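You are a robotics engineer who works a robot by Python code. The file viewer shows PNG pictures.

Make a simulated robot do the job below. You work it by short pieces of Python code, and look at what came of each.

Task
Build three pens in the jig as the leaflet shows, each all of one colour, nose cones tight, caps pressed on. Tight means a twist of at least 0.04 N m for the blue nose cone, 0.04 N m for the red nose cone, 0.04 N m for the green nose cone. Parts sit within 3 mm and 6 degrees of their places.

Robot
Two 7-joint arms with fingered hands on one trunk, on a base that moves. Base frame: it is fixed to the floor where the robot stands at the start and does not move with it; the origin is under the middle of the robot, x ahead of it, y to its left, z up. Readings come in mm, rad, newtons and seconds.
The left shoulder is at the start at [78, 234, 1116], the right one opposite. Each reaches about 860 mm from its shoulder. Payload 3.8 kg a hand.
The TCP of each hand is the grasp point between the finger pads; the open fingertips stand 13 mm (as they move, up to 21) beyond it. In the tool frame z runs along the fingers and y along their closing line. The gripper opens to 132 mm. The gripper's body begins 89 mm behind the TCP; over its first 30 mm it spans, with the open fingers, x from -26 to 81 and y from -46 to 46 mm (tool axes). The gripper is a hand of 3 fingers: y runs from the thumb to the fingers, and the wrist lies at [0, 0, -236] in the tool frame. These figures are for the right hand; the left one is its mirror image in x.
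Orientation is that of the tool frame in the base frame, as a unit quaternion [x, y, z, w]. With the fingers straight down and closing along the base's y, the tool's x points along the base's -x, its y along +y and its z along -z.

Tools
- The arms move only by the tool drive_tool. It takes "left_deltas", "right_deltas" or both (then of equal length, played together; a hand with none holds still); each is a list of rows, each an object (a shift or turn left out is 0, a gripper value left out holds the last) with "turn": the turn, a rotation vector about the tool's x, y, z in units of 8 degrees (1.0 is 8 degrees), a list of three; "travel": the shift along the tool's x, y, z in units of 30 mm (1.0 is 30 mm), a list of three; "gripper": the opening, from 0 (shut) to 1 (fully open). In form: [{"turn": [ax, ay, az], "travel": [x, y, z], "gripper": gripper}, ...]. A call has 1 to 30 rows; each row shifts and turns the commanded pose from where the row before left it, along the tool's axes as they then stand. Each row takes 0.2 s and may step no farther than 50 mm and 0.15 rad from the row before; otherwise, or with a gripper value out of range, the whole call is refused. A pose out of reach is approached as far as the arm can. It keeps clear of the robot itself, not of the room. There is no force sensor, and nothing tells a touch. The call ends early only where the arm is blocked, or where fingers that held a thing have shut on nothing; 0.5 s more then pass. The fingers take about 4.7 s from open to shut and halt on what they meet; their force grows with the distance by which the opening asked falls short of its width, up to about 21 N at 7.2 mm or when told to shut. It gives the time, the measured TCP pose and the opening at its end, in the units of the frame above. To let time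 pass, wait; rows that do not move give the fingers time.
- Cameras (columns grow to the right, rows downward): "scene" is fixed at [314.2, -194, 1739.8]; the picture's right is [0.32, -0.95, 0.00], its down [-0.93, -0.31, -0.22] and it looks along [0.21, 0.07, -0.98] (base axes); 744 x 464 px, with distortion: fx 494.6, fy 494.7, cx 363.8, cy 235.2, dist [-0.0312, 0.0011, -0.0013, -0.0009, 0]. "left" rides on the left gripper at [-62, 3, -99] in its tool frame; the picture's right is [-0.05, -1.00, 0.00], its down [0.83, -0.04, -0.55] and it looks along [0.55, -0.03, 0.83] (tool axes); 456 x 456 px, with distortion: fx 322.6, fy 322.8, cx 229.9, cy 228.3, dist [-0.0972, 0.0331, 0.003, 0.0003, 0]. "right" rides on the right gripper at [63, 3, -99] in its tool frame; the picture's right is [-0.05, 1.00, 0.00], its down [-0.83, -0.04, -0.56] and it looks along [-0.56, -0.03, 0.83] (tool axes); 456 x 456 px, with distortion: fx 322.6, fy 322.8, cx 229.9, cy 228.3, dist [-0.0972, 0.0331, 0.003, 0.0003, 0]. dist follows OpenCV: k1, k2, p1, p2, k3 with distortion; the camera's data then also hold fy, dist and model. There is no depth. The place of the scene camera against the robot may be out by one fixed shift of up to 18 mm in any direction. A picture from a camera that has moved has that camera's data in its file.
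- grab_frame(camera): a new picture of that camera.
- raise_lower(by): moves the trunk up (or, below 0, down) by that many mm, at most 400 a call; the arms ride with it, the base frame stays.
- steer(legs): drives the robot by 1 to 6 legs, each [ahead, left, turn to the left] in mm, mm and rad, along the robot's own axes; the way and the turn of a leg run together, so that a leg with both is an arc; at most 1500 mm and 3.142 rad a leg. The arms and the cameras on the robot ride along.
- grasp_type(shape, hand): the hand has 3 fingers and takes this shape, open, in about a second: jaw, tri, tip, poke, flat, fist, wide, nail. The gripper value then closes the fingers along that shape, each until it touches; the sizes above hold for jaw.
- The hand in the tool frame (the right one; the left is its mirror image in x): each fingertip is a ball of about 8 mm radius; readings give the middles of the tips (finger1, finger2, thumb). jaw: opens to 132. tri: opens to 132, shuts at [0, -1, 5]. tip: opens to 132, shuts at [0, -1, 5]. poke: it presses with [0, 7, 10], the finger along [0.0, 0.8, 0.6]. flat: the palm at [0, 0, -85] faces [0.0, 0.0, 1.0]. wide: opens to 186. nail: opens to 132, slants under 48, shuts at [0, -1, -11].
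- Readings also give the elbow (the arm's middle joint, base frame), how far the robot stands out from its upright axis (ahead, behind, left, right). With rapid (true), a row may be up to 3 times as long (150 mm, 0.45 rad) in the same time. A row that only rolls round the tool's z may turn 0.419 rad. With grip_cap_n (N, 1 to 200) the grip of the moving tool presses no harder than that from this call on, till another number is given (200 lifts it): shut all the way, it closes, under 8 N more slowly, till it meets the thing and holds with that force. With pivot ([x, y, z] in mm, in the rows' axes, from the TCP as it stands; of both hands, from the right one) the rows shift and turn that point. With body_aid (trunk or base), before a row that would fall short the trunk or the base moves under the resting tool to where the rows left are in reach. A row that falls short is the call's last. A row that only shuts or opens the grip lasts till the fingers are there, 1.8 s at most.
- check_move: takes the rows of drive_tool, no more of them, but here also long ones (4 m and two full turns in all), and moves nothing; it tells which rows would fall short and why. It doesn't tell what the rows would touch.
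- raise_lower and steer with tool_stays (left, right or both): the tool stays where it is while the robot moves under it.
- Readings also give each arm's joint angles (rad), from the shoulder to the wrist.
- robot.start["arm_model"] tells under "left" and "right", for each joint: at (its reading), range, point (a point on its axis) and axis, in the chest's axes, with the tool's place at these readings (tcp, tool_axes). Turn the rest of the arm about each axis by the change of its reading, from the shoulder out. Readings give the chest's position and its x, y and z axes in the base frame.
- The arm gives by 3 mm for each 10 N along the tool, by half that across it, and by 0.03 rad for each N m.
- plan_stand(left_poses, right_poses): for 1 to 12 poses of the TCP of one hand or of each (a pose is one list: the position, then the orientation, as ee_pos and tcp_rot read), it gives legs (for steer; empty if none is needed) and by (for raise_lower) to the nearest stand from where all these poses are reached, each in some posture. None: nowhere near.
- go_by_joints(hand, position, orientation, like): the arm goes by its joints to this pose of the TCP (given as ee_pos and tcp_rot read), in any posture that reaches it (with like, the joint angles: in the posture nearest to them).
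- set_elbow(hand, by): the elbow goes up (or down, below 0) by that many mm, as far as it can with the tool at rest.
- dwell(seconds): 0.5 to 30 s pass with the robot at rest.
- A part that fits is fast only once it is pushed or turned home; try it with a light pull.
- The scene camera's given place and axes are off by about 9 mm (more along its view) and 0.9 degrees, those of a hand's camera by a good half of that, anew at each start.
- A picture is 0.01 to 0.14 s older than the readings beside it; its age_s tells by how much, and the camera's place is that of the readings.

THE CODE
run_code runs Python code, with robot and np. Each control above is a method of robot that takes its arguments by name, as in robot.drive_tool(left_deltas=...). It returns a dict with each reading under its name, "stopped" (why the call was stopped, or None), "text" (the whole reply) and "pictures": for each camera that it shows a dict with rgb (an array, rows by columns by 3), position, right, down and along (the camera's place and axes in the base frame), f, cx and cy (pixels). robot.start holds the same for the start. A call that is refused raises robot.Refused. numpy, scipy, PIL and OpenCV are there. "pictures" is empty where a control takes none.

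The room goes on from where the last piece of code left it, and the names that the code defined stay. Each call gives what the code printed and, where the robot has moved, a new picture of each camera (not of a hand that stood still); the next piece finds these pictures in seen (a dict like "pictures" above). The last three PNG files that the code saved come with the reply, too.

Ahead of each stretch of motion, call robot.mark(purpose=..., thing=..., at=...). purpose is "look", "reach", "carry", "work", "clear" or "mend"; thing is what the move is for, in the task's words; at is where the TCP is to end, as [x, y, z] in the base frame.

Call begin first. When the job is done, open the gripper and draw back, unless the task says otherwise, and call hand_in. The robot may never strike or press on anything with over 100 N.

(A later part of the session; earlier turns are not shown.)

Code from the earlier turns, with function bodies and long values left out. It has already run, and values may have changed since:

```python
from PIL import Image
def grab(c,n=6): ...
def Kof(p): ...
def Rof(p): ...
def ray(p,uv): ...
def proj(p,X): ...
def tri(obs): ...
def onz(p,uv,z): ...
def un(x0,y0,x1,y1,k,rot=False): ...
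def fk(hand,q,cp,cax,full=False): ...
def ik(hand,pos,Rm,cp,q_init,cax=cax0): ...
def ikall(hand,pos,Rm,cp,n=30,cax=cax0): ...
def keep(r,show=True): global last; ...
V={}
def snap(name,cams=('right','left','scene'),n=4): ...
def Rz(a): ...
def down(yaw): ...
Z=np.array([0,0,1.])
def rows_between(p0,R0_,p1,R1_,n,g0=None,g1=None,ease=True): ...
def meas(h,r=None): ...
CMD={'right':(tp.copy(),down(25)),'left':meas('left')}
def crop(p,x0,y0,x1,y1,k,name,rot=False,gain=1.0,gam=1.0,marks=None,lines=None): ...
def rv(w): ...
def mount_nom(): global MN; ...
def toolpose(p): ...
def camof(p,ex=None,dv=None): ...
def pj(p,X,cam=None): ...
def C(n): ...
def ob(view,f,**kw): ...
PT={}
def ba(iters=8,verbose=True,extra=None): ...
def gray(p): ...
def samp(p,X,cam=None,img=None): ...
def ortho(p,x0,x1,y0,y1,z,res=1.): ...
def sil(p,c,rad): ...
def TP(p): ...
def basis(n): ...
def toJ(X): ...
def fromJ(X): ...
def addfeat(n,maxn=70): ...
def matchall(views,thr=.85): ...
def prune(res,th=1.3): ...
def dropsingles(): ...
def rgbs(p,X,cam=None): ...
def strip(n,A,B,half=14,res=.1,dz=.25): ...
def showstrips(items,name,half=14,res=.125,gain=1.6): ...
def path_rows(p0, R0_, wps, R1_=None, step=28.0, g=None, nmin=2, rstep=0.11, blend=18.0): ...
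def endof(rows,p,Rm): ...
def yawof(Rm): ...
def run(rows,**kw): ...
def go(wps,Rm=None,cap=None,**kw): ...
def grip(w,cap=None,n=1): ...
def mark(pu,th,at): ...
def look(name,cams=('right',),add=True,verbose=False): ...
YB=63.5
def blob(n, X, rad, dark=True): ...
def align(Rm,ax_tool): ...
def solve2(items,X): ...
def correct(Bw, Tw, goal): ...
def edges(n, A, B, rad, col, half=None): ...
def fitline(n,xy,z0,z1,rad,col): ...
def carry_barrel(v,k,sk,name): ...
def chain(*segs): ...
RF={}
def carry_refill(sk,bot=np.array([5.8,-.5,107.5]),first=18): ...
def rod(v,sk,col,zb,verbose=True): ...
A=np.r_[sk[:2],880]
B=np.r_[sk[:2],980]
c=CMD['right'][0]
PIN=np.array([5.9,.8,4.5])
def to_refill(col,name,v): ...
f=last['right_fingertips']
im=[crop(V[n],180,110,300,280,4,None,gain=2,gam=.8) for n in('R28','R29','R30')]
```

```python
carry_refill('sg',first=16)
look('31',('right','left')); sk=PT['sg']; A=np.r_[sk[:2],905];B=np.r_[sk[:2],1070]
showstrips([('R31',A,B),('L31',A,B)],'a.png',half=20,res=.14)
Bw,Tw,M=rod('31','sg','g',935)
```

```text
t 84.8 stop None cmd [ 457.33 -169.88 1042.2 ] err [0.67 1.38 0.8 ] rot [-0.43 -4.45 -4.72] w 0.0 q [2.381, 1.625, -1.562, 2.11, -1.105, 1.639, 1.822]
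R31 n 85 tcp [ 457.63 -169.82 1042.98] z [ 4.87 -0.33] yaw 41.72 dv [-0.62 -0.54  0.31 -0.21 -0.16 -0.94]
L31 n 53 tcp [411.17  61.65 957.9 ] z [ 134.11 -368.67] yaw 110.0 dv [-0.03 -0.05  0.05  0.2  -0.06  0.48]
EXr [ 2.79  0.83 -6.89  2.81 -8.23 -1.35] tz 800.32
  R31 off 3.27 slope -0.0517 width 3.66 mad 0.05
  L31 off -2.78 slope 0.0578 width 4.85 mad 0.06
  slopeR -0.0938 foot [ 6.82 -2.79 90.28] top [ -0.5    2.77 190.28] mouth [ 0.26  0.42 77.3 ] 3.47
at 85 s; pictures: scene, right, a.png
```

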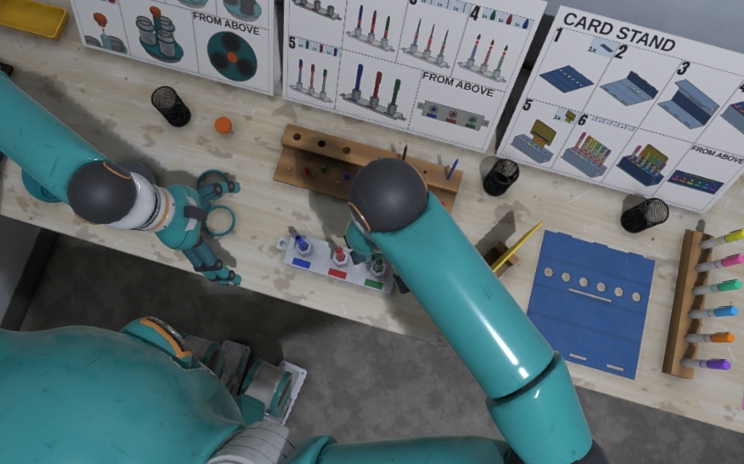

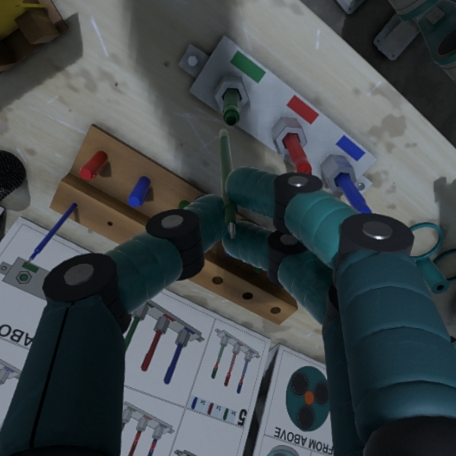

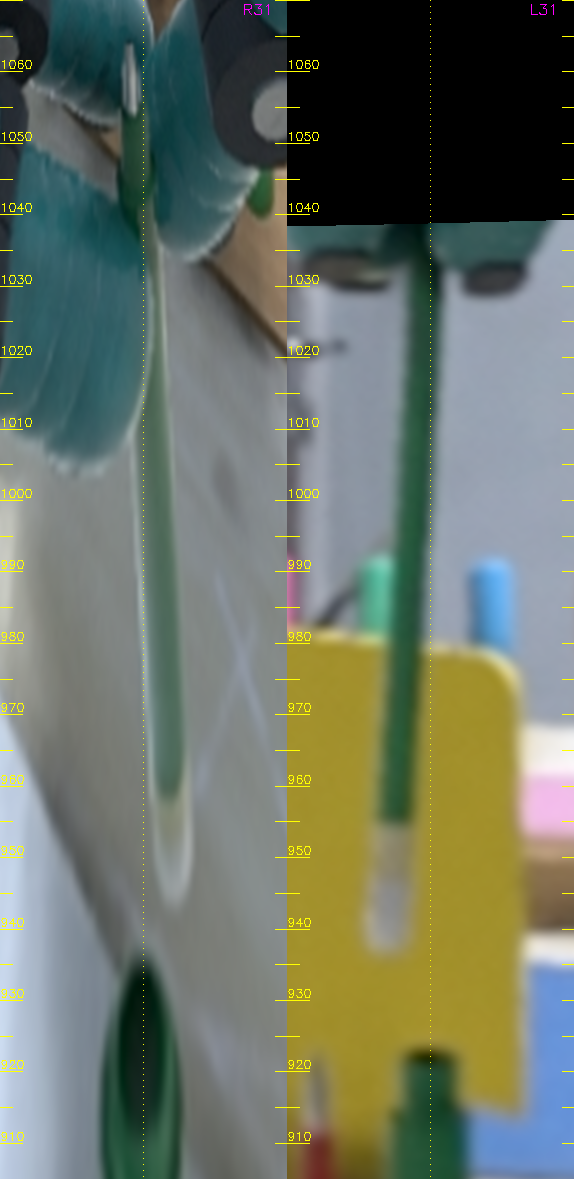

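```python
def rod(v,sk,col,zb,oR=-.1,oL=-.1):
    s_=PT[sk]; R_,L_='R'+v,'L'+v
    fR=fitline(R_,s_,zb+26,zb+60,2.5,col); fL=fitline(L_,s_,zb+22,zb+88,2.5,col); Ns=[];ds=[]
    for n,f,o_ in((R_,fR,oR),(L_,fL,oL)):
        o=camof(V[n])[0]; u=np.cross(s_-o,Z); u/=np.linalg.norm(u); a_,b_=[np.r_[s_[:2],z]+u*(f(z)-o_) for z in(zb,zb+100)]
        N=np.cross(a_-o,b_-o); N/=np.linalg.norm(N); Ns.append(N); ds.append(N@o)
    at=lambda z:np.linalg.solve(np.array(Ns+[Z]),ds+[z])
    print('  foot',(at(zb)-s_)[:2],'top',(at(zb+100)-s_)[:2])
    return at(zb),at(zb+100)
Bw,Tw=rod('31','sg','g',936.7)
p1,R1_=correct(Bw,Tw,np.r_[PT['sg'][:2],926.5]); print(p1-CMD['right'][0])
go(p1,R1_,nmin=4)
look('32',('right','left'),add=False); Bw,Tw=rod('32','sg','g',926)
showstrips([('R32',A,B),('L32',A,B)],'a.png',half=20,res=.14)
```

```text
R31 off 3.08 slope -0.0563 width 3.70 mad 0.04
  L31 off -2.69 slope 0.0578 width 4.86 mad 0.06
  foot [ 6.36 -1.73] top [-0.02  0.02]
[  0.36  -0.11 -10.17]
t 86.0 stop None cmd [ 457.69 -169.99 1032.03] err [ 0.21 -2.01  0.67] rot [-3.05 -6.69 -4.69] w 0.0 q [2.388, 1.606, -1.628, 2.072, -1.073, 1.625, 1.784]
R32 n 77 tcp [ 458.27 -170.34 1032.85] z [-57.49  16.4 ] yaw 41.83 dv [-0.01  0.86 -0.34  1.32  0.62  0.39]
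L32 n 53 tcp [411.13  61.59 957.86] z [ 134.07 -368.68] yaw 109.99 dv [ 0.03 -0.06  0.01  0.16 -0.03  0.39]
EXr [ 2.8   0.81 -6.98  2.78 -8.01 -1.42] tz 800.38
  R32 off 0.40 slope -0.0098 width 4.23 mad 0.02
  L32 off -0.43 slope -0.0016 width 4.94 mad 0.04
  foot [ 0.46 -0.84] top [0.32 0.39]
at 86 s; pictures: scene, right, a.png
```

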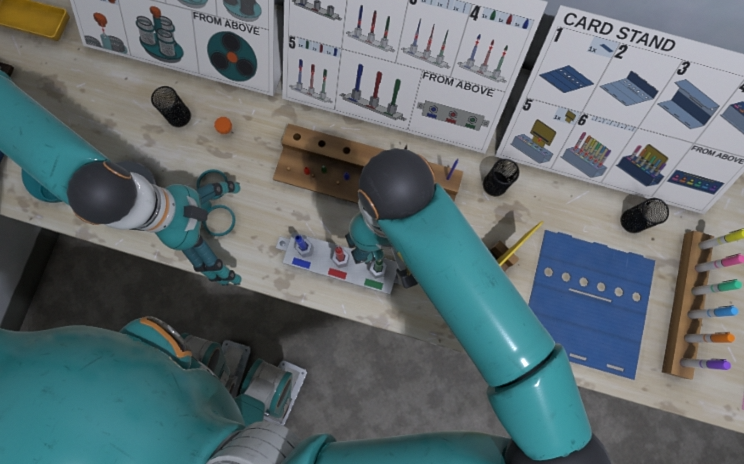

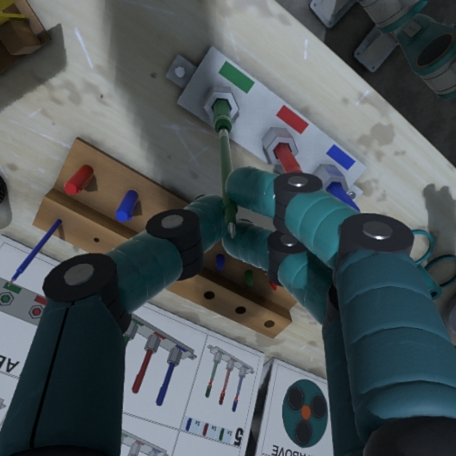

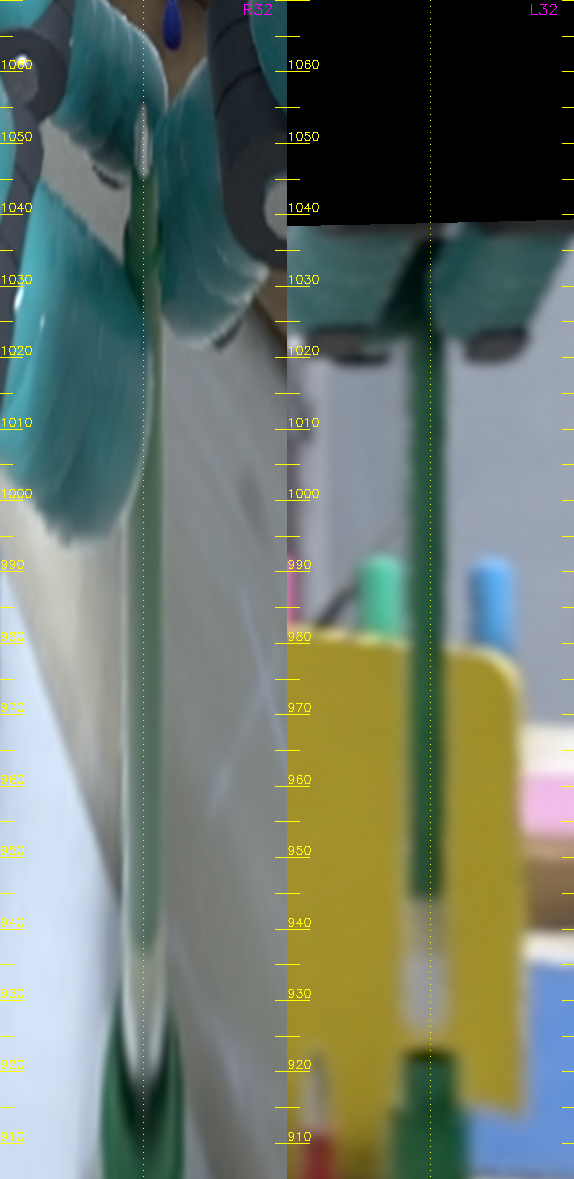

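```python
c=CMD['right'][0]
go([c+[-.35,.25,-1],c+[-.35,.25,-10]],step=2)
snap('33',('right','left'))
showstrips([('R33',A,B),('L33',A,B)],'a.png',half=20,res=.16)
```

```text
t 87.4 stop None cmd [ 457.34 -169.74 1022.03] err [ 0.26 -0.16  0.27] rot [-1.18 -5.98 -4.74] w 0.0 q [2.368, 1.609, -1.634, 2.093, -1.089, 1.6, 1.791]
at 87 s; pictures: scene, right, a.png
```

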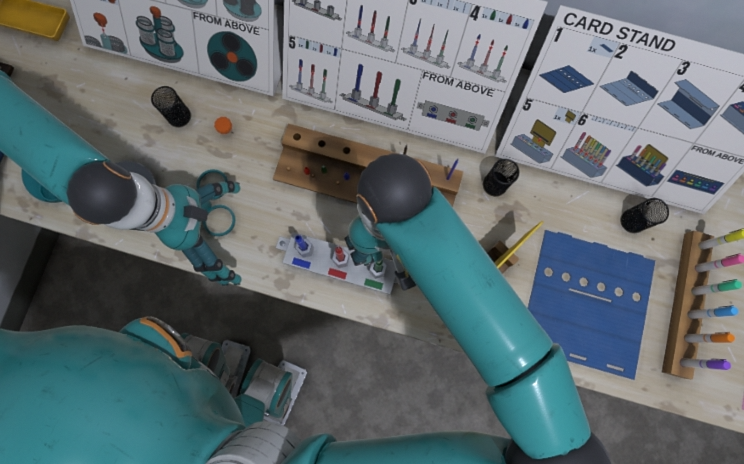

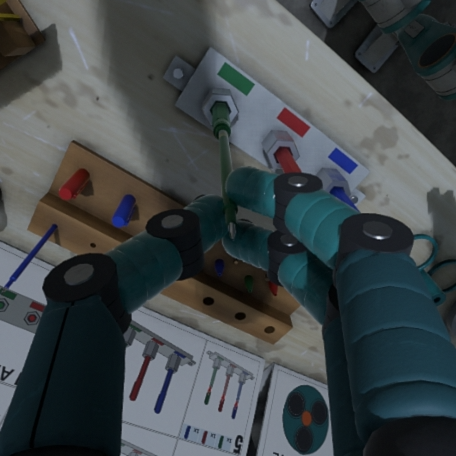

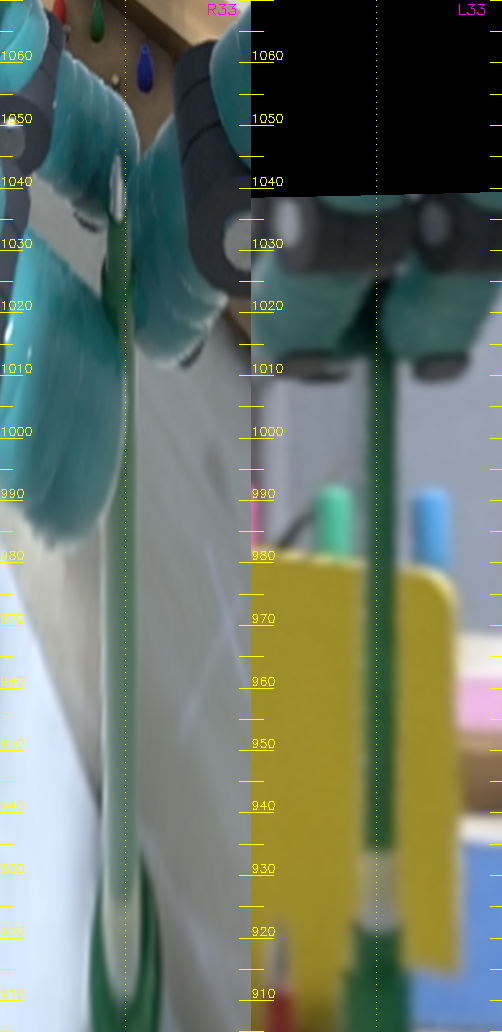

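```python
c=CMD['right'][0]
go(np.r_[c[:2],936.5],step=8)
mark('clear','green refill',np.r_[c[:2],964]); grip(18)
snap('34',('right',))
e=to_refill('b','blue refill','35')
showstrips([(n,np.r_[RF['b'][:2],830],np.r_[RF['b'][:2],955]) for n in('R35',)]+[(n,np.r_[PT[k][:2],830],np.r_[PT[k][:2],955]) for n,k in(('L35','sr'),('L35','sg'),('R34','sg'))],'a.png',half=16)
```

```text
t 89.9 stop None cmd [ 457.34 -169.74  936.5 ] err [ 0.46  0.84 -0.9 ] rot [-0.47 -7.84 -4.78] w 0.0 q [2.185, 1.593, -1.689, 2.182, -1.257, 1.401, 1.822]
t 91.1 stop None cmd [ 457.34 -169.74  936.5 ] err [ 0.56  0.84 -0.4 ] rot [-2.33 -8.56 -4.73] w 15.6 q [2.187, 1.595, -1.689, 2.182, -1.255, 1.403, 1.822]
  tips [[12.4, 17.4, 5.1], [-11.6, 15.8, 4.8], [0.5, -17.2, 4.6]]
t 91.9 stop None cmd [ 457.34 -169.74  964.  ] err [ 1.06  1.34 -0.5 ] rot [ -1.62 -10.43  -4.76] w 19.7 q [2.227, 1.604, -1.649, 2.162, -1.203, 1.468, 1.815]
t 95.3 stop None cmd [ 664.01 -236.51  915.  ] err [0.39 1.11 0.1 ] rot [ 1.7   1.05 -2.75] w 19.8 q [2.035, 1.215, -1.679, 1.253, -1.258, 1.421, 0.892]
R35 n 34 tcp [ 665.11 -235.44  915.34] z [-0.29  1.91] yaw 63.38 dv [-0.   -0.13  0.29  0.39 -0.14  0.04]
L35 n 53 tcp [411.26  61.73 957.94] z [ 134.   -368.77] yaw 110.0 dv [0.06 0.03 0.04 0.09 0.13 0.4 ]
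EXr [ 2.82  0.78 -6.95  2.73 -7.93 -1.34] tz 800.38
in tool [7.45 1.02 4.83]
at 95 s; pictures: scene, right, a.png
```

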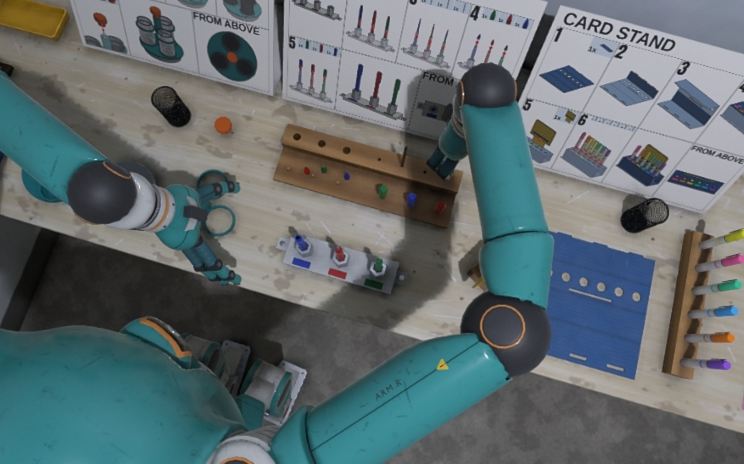

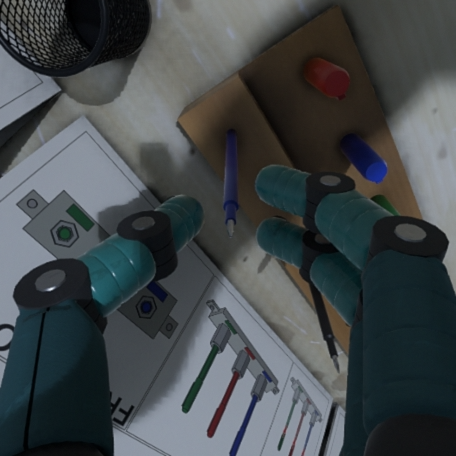

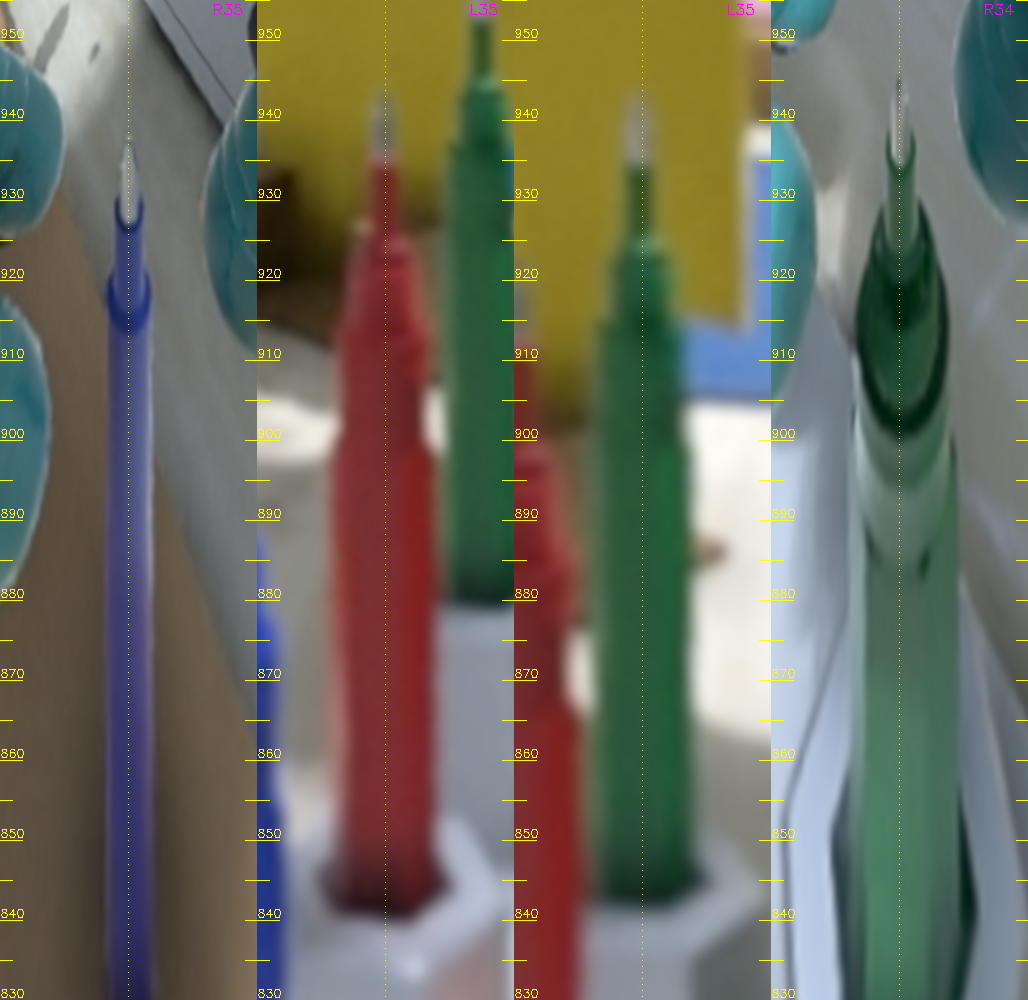

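```python
c,Rc=CMD['right']
run(path_rows(c,Rc,[c+Rc@[1.1,.5,0]],nmin=1,g=0)+[{'gripper':0.}]*2,grip_cap_n=6)
f=last['right_fingertips']; print(f); assert f[0][1]-f[1][1]>2.2, f
snap('36',('right',))
mark('carry','blue refill',np.r_[PT['sb'][:2],937])
go(CMD['right'][0]+[0,0,16],step=5)
snap('37',('right',))
im=[crop(V[n],180,110,300,280,4,None,gain=2,gam=.8) for n in('R35','R36','R37')]
Image.fromarray(np.hstack(im)).save('a.png'); print(last['right_fingertips'])
```

```text
t 96.4 stop None cmd [ 663.07 -237.27  915.  ] err [0.73 0.57 0.7 ] rot [ 1.7   1.05 -2.75] w 0.2 q [2.035, 1.22, -1.679, 1.255, -1.258, 1.421, 0.89]
[[11.8, 7.3, 5.8], [-12.5, 7.7, 4.8], [-0.3, -8.2, 5.2]]
Traceback (most recent call last):
  File "code48", line 4, in <module>
    f=last['right_fingertips']; print(f); assert f[0][1]-f[1][1]>2.2, f
                                                 ^^^^^^^^^^^^^^^^^^^
AssertionError: [[11.8, 7.3, 5.8], [-12.5, 7.7, 4.8], [-0.3, -8.2, 5.2]]
at 96 s; pictures: scene, right
```

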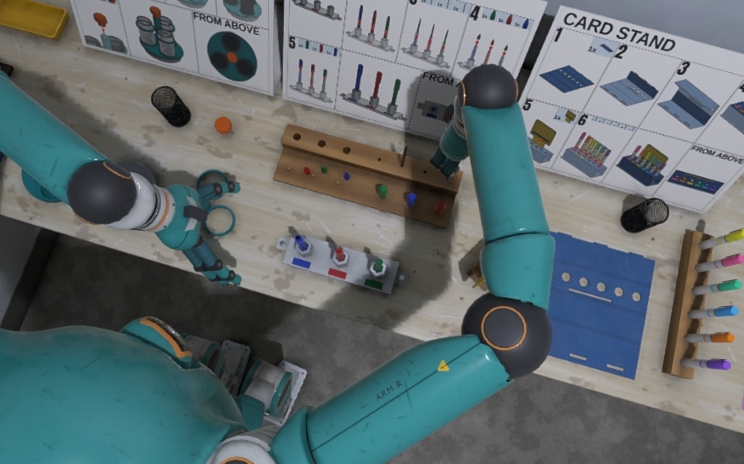

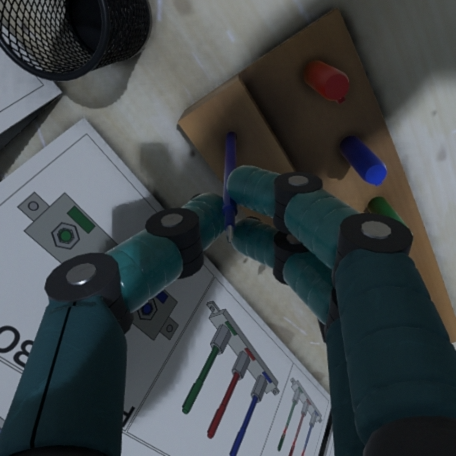

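```python
r=keep(robot.dwell(seconds=0.6),False); print(last['right_fingertips'])
snap('36',('right',))
mark('carry','blue refill',np.r_[PT['sb'][:2],937])
go(CMD['right'][0]+[0,0,14],step=5)
snap('37',('right',))
im=[crop(V[n],180,110,300,280,4,None,gain=2,gam=.8) for n in('R35','R36','R37')]
Image.fromarray(np.hstack(im)).save('a.png'); print(last['right_fingertips'])
```

```text
[[11.8, 7.3, 5.8], [-11.5, 4.6, 4.0], [0.3, -6.8, 2.6]]
t 98.1 stop None cmd [ 663.07 -237.27  929.  ] err [ 0.83  0.17 -0.1 ] rot [ 1.7   1.05 -2.75] w 0.2 q [2.054, 1.223, -1.67, 1.248, -1.255, 1.45, 0.887]
[[11.8, 7.3, 5.8], [-11.5, 4.6, 4.0], [-0.2, -7.2, 3.5]]
at 98 s; pictures: scene, right, a.png
```

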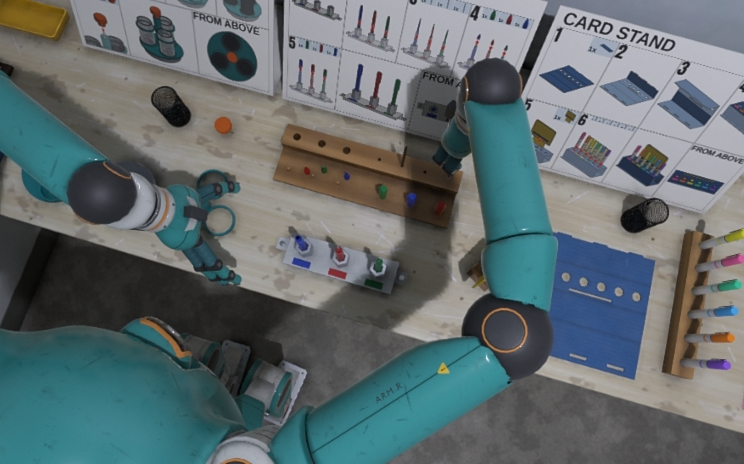

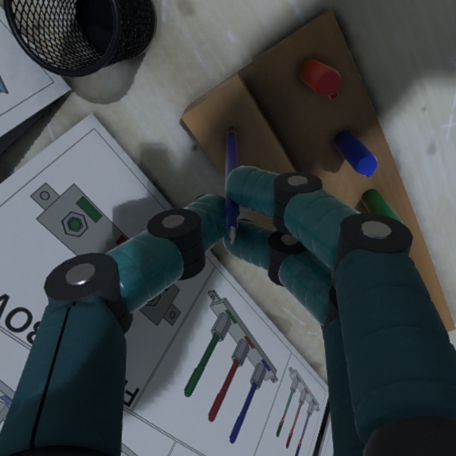

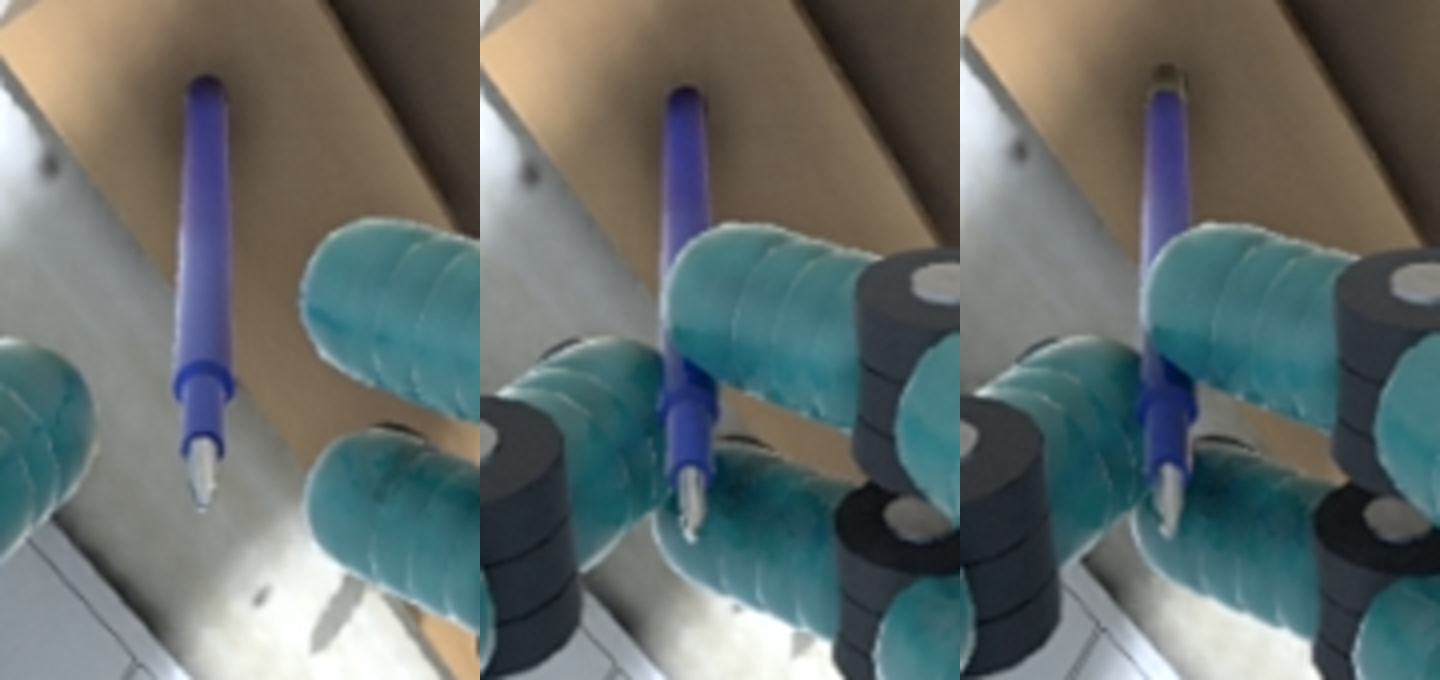

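```python
carry_refill('sb',first=18)
look('38',('right','left')); sk=PT['sb']; A=np.r_[sk[:2],905];B=np.r_[sk[:2],1070]
showstrips([('R38',A,B),('L38',A,B)],'a.png',half=20,res=.14)
Bw,Tw=rod('38','sb','b',936)
```

```text
t 103.2 stop None cmd [ 448.87  -30.46 1042.2 ] err [0.33 0.66 0.3 ] rot [ 2.58 -1.15  1.6 ] w 0.2 q [2.494, 1.234, -1.604, 2.087, -1.025, 1.482, 2.152]
R38 n 55 tcp [ 449.18  -29.9  1042.71] z [1.08 1.92] yaw 41.98 dv [-0.01 -0.31 -0.1  -0.52 -0.1   0.02]
L38 n 52 tcp [411.01  61.75 957.87] z [ 133.79 -368.9 ] yaw 110.0 dv [ 0.1  -0.02 -0.47  1.54  0.07 -0.68]
EXr [ 2.82  0.77 -6.93  2.8  -8.02 -1.31] tz 800.34
  R38 off 2.79 slope -0.0657 width 4.76 mad 0.01
  L38 off -4.02 slope 0.0618 width 5.00 mad 0.04
  foot [ 7.93 -0.13] top [0.54 1.72]
at 103 s; pictures: scene, right, a.png
```

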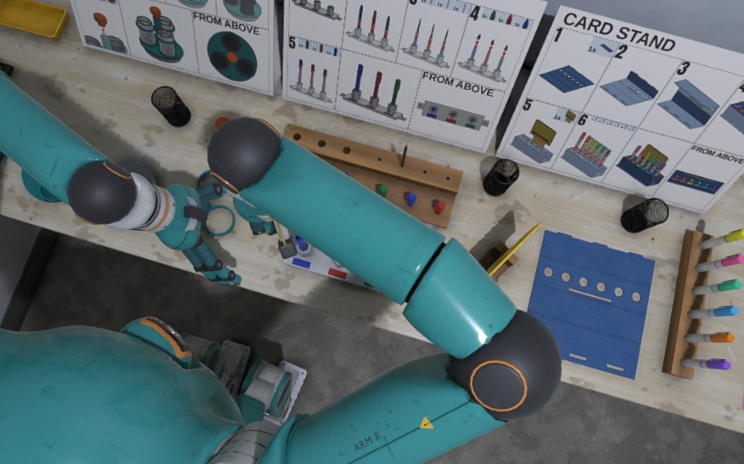

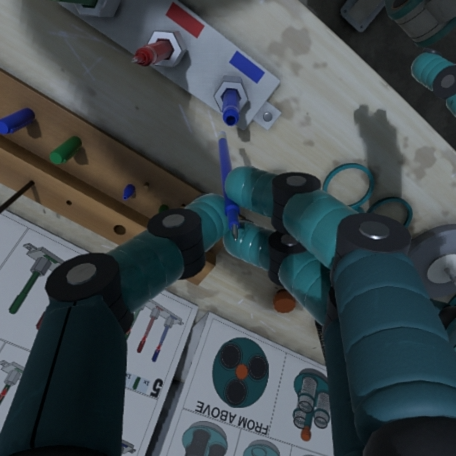

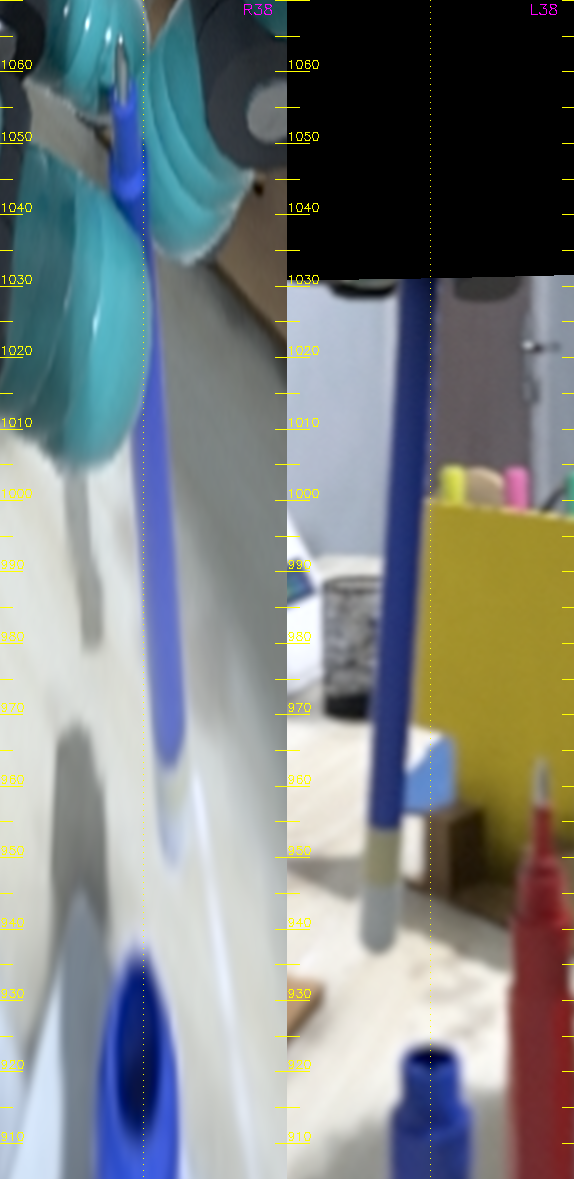

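```python
Bw,Tw=rod('38','sb','b',937,oR=-.7,oL=.25)
p1,R1_=correct(Bw,Tw,np.r_[PT['sb'][:2],926.5]); print(p1-CMD['right'][0])
go(p1,R1_,nmin=4)
look('39',('right','left'),add=False); Bw,Tw=rod('39','sb','b',926,oR=-.7,oL=.25)
showstrips([('R39',A,B),('L39',A,B)],'a.png',half=20,res=.14)
```

```text
R38 off 2.73 slope -0.0663 width 4.76 mad 0.01
  L38 off -3.96 slope 0.0616 width 5.00 mad 0.04
  foot [ 8.4  -0.53] top [0.97 1.43]
[ -0.59  -1.53 -10.39]
t 104.4 stop None cmd [ 448.27  -31.99 1031.81] err [ 1.53  1.29 -0.31] rot [-0.72 -0.37 -2.12] w 0.2 q [2.449, 1.229, -1.609, 2.051, -0.988, 1.484, 2.107]
R39 n 46 tcp [ 449.27  -30.75 1032.02] z [-74.04  16.93] yaw 42.0 dv [-0.35 -1.37  0.28 -1.81  0.17 -0.14]
L39 n 53 tcp [411.28  61.68 957.92] z [ 133.98 -368.85] yaw 110.0 dv [ 0.19  0.07 -0.36  1.57  0.1  -0.18]
EXr [ 2.89  0.67 -6.61  2.92 -8.31 -1.15] tz 799.92
  R39 off -1.26 slope 0.0226 width 4.91 mad 0.07
  L39 off 0.33 slope -0.0070 width 5.03 mad 0.08
  foot [-0.96  1.2 ] top [ 0.47 -0.56]
at 104 s; pictures: scene, right, a.png
```

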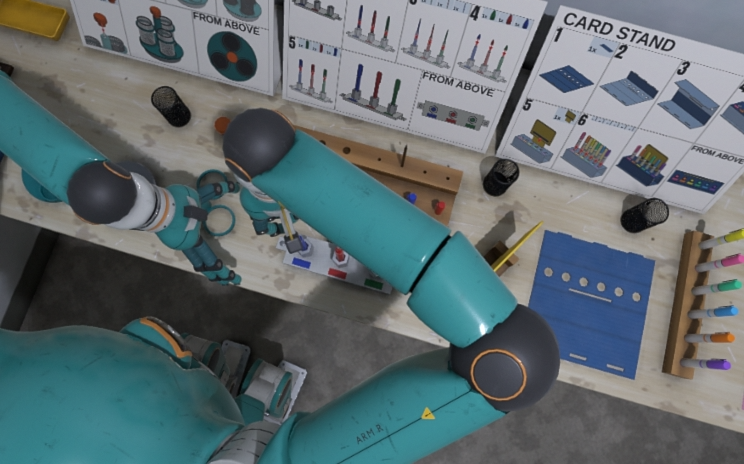

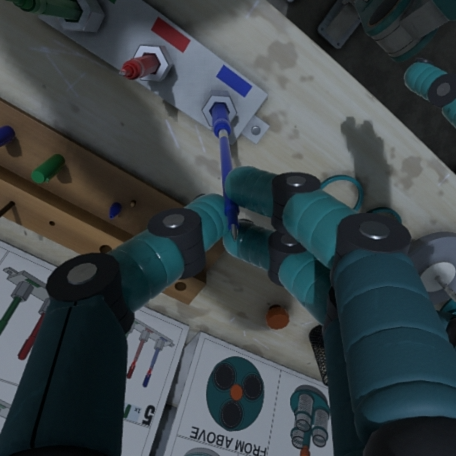

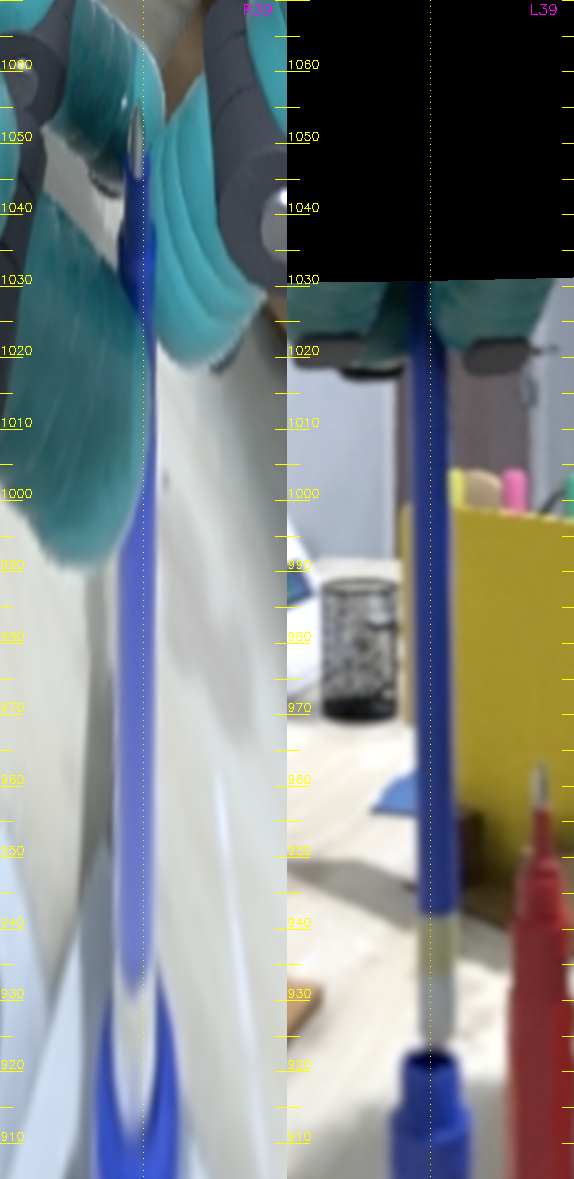

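```python
c=CMD['right'][0]
run(chain((c+[.6,.1,0],None,dict(nmin=1)),(c+[.6,.1,-8],None,dict(step=2))))
snap('40',('right','left'))
showstrips([('R40',A,B),('L40',A,B)],'a.png',half=20,res=.16)
```

```text
t 105.8 stop None cmd [ 448.87  -31.89 1023.81] err [2.43 1.39 0.69] rot [ 1.92 -1.57 -0.36] w 0.2 q [2.435, 1.229, -1.614, 2.063, -1.004, 1.468, 2.112]
at 106 s; pictures: scene, right, a.png
```

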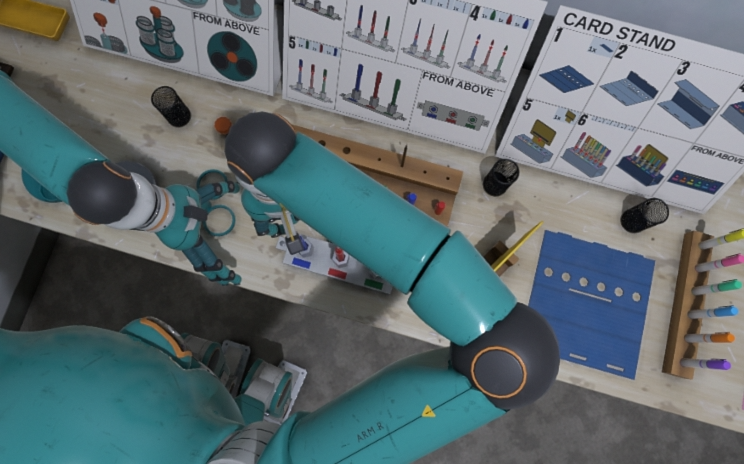

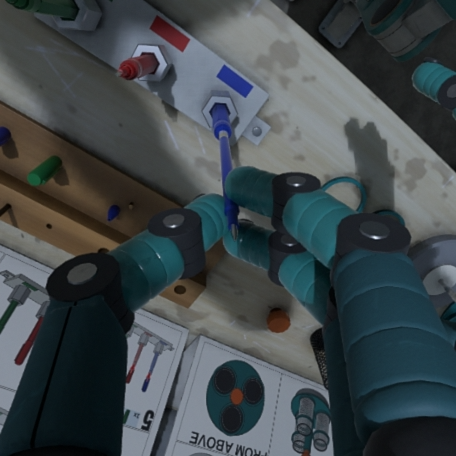

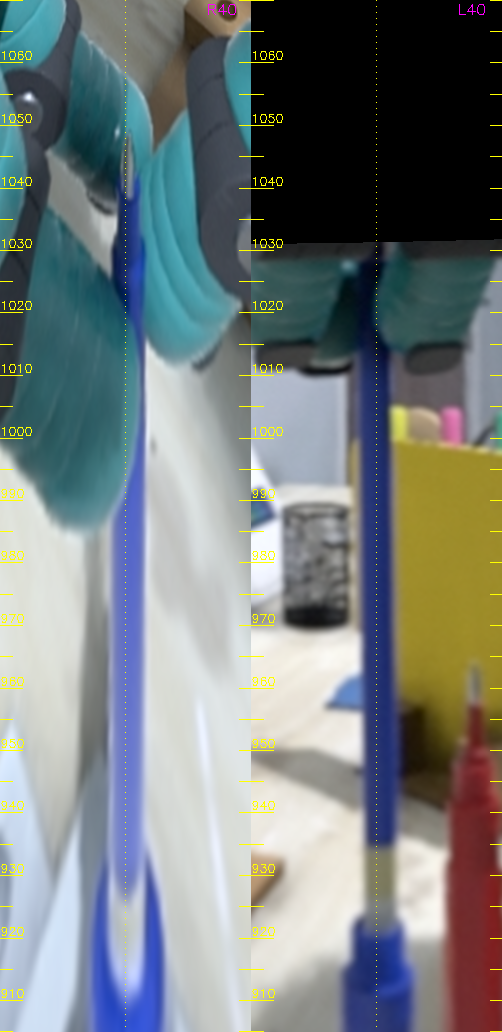

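```python
c=CMD['right'][0]
go(np.r_[c[:2]+[-.9,-.3],937.5],step=8)
mark('clear','blue refill',np.r_[c[:2],964]); grip(18)
look('41',('right','left'),add=False)
crop(V['R41'],0,130,456,350,3,'a.png',gain=1.8,gam=.8)
crop(V['L41'],100,200,380,456,4,'b.png',True,gain=1.3,gam=.9)
A=np.r_[sk[:2],880];B=np.r_[sk[:2],980]
showstrips([('R41',A,B),('L41',A,B)],'c.png',half=20,res=.14)
```

```text
t 108.5 stop None cmd [447.97 -32.19 937.5 ] err [ 1.13  0.99 -0.2 ] rot [ 1.92 -1.57 -0.36] w 0.2 q [2.295, 1.194, -1.702, 2.155, -1.189, 1.293, 2.173]
t 109.7 stop None cmd [447.97 -32.19 937.5 ] err [1.43 1.39 0.2 ] rot [ 1.92 -1.57 -0.36] w 16.8 q [2.295, 1.194, -1.702, 2.154, -1.187, 1.293, 2.173]
  tips [[11.7, 17.0, 4.7], [-12.0, 15.7, 4.6], [0.5, -18.6, 3.8]]
R41 n 30 tcp [449.01 -31.31 938.24] z [-72.58  19.1 ] yaw 42.04 dv [-0.2  -0.04  0.22  0.18  0.27  0.01]
L41 n 53 tcp [411.17  61.66 957.96] z [ 133.98 -369.04] yaw 109.99 dv [ 0.16  0.05 -0.33  1.34  0.08 -0.21]
EXr [ 2.91  0.66 -6.52  2.92 -8.34 -1.11] tz 799.82
at 110 s; pictures: scene, right, a.png, b.png, c.png
```

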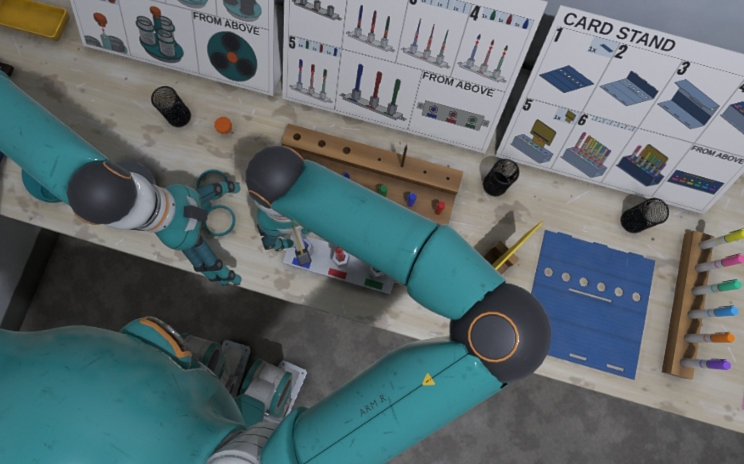

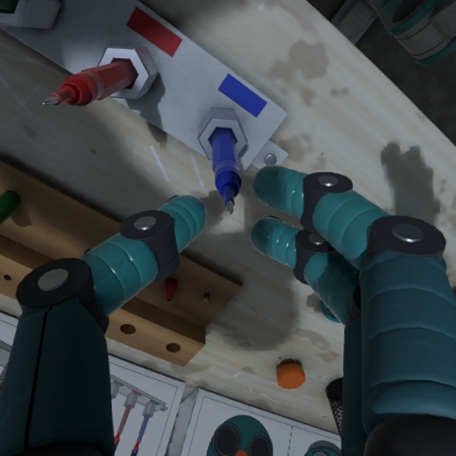

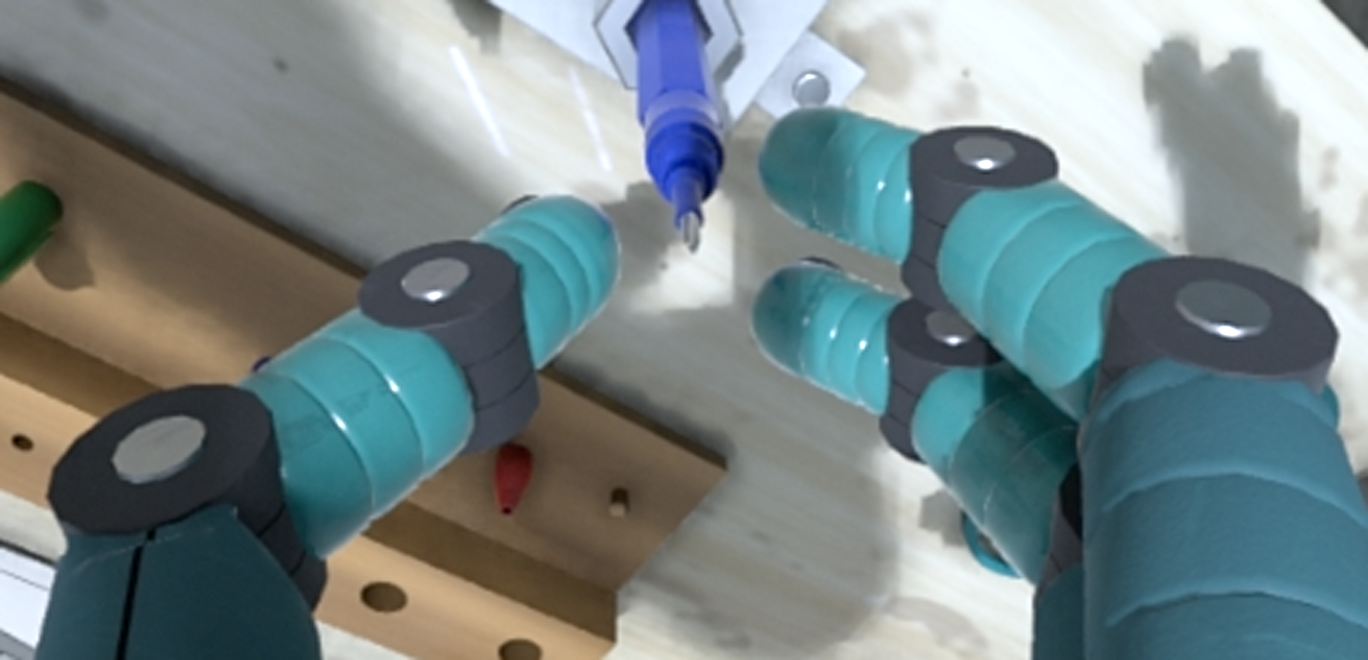

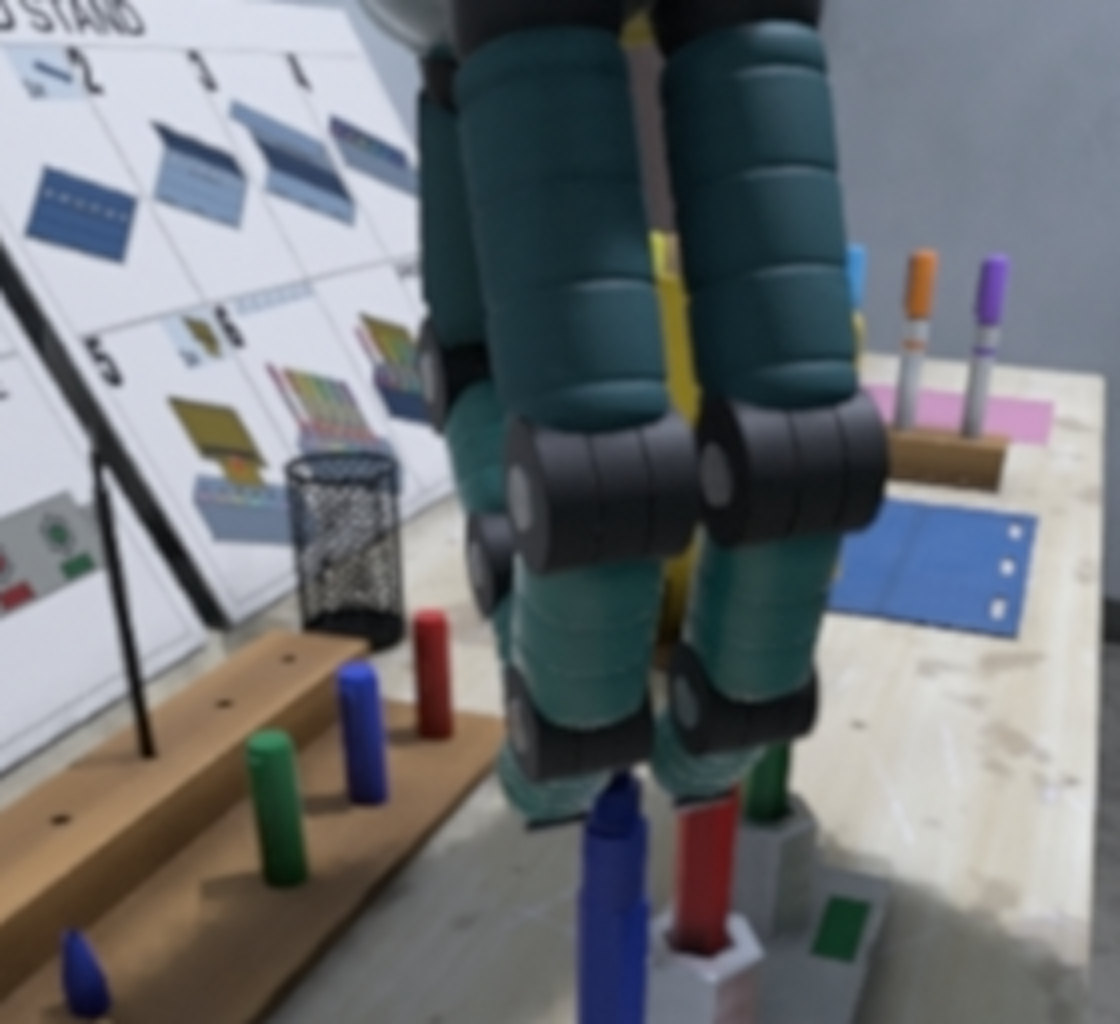

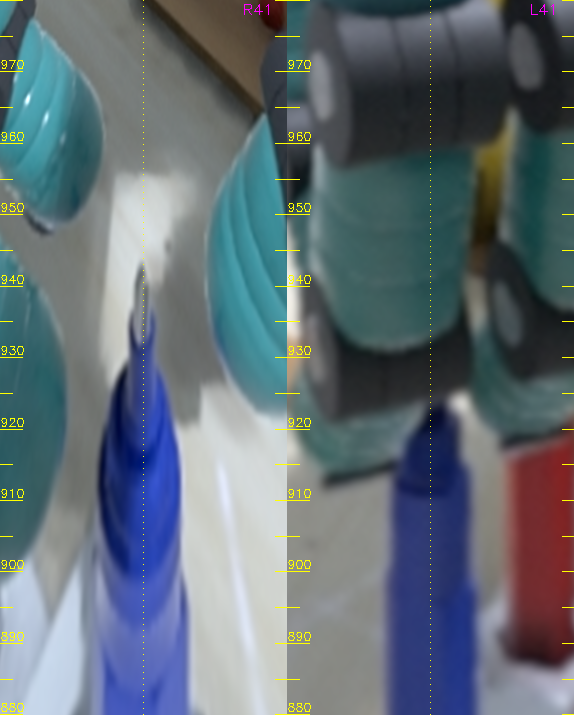

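```python
def toolray(n,uv,hand_view):
    t,Rm=TP(V[hand_view]); o,d=ray(C(n),uv); return Rm.T@(o-t),Rm.T@d
def onx(n,uv,x,hv): o,d=toolray(n,uv,hv); return o+d*(x-o[0])/d[0]
fa=un(0,130,456,350,3); fb=un(100,200,380,456,4,True)
for nm,uv,x in(('f1D',(984,152),21.5),('f2D',(952,326),-2.5),('f1M',(1222,308),23),('thD',(435,279),10.5),('thM',(159,448),12),('f1D edge',(1057,165),21.5),('f1M edge',(1337,335),23),('thD edge',(360,297),10.5),('thM edge',(49,490),12)): print(nm,onx('R41',fa(*uv),x,'R41'))
for nm,uv,x in(('f2D',(516,722),-21.5),('f1D',(682,698),2.5),('f2M',(520,497),-23),('f1M',(712,474),1),('thD',(476,562),-10.5)): print('L',nm,onx('L41',fb(*uv),x,'R41'))
for n,uvs in(('R3',[(343,180),(424,234),(131,224),(39,283)]),('R21',[(301,180),(380,231),(173,223),(71,275)])):
    print(n,[onx(n,uv,x,n) for uv,x in zip(uvs,(21.5,23,10.5,12))])
for k in('nr','ng','nb','p1','p2','p3','k3','k1'): print(k,PT[k],toJ(PT[k]))
showstrips([(n,np.r_[PT[k][:2],798],np.r_[PT[k][:2],840]) for n,k in(('L10','nr'),('L10','ng'),('R41','nr'),('R14','nr'),('R9','nb'),('R19','nb'))],'a.png',half=9,res=.07)
```

```text
f1D [ 21.5   32.16 -13.14]
f2D [ -2.5   31.5  -10.71]
f1M [ 23.    42.64 -45.01]
thD [ 10.5  -27.37 -16.05]
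thM [ 12.   -45.42 -44.29]
f1D edge [ 21.5   38.75 -16.77]
f1M edge [ 23.    49.61 -49.01]
thD edge [ 10.5  -35.02 -19.04]
thM edge [ 12.   -53.07 -49.23]
L f2D [-21.5   37.41 -12.64]
L f1D [  2.5   33.53 -10.36]
L f2M [-23.    52.1  -43.48]
L f1M [  1.    46.87 -42.23]
L thD [-10.5  -22.87 -16.43]
R3 [array([ 21.5 ,  36.98, -13.29]), array([ 23.  ,  46.24, -45.93]), array([ 10.5, -31.9, -16.5]), array([ 12.  , -48.57, -45.71])]
R21 [array([ 21.5 ,  23.93, -12.17]), array([ 23.  ,  36.63, -44.05]), array([ 10.5 , -17.69, -17.03]), array([ 12.  , -40.89, -42.9 ])]
nr [588.96  18.13 832.16] [146.97 114.11 832.16]
ng [602.66 -12.37 832.16] [158.79  82.83 832.16]
nb [604.68 -57.95 832.16] [158.03  37.22 832.16]
p1 [581.75  53.68 814.86] [141.94 150.04 814.86]
p2 [584.7    3.91 814.86] [141.85 100.18 814.86]
p3 [587.66 -45.73 814.85] [141.79  50.45 814.85]
k3 [620.53  81.14 829.98] [182.31 175.08 829.98]
k1 [553.6   76.73 806.39] [115.24 174.75 806.39]
at 110 s; pictures: a.png
```

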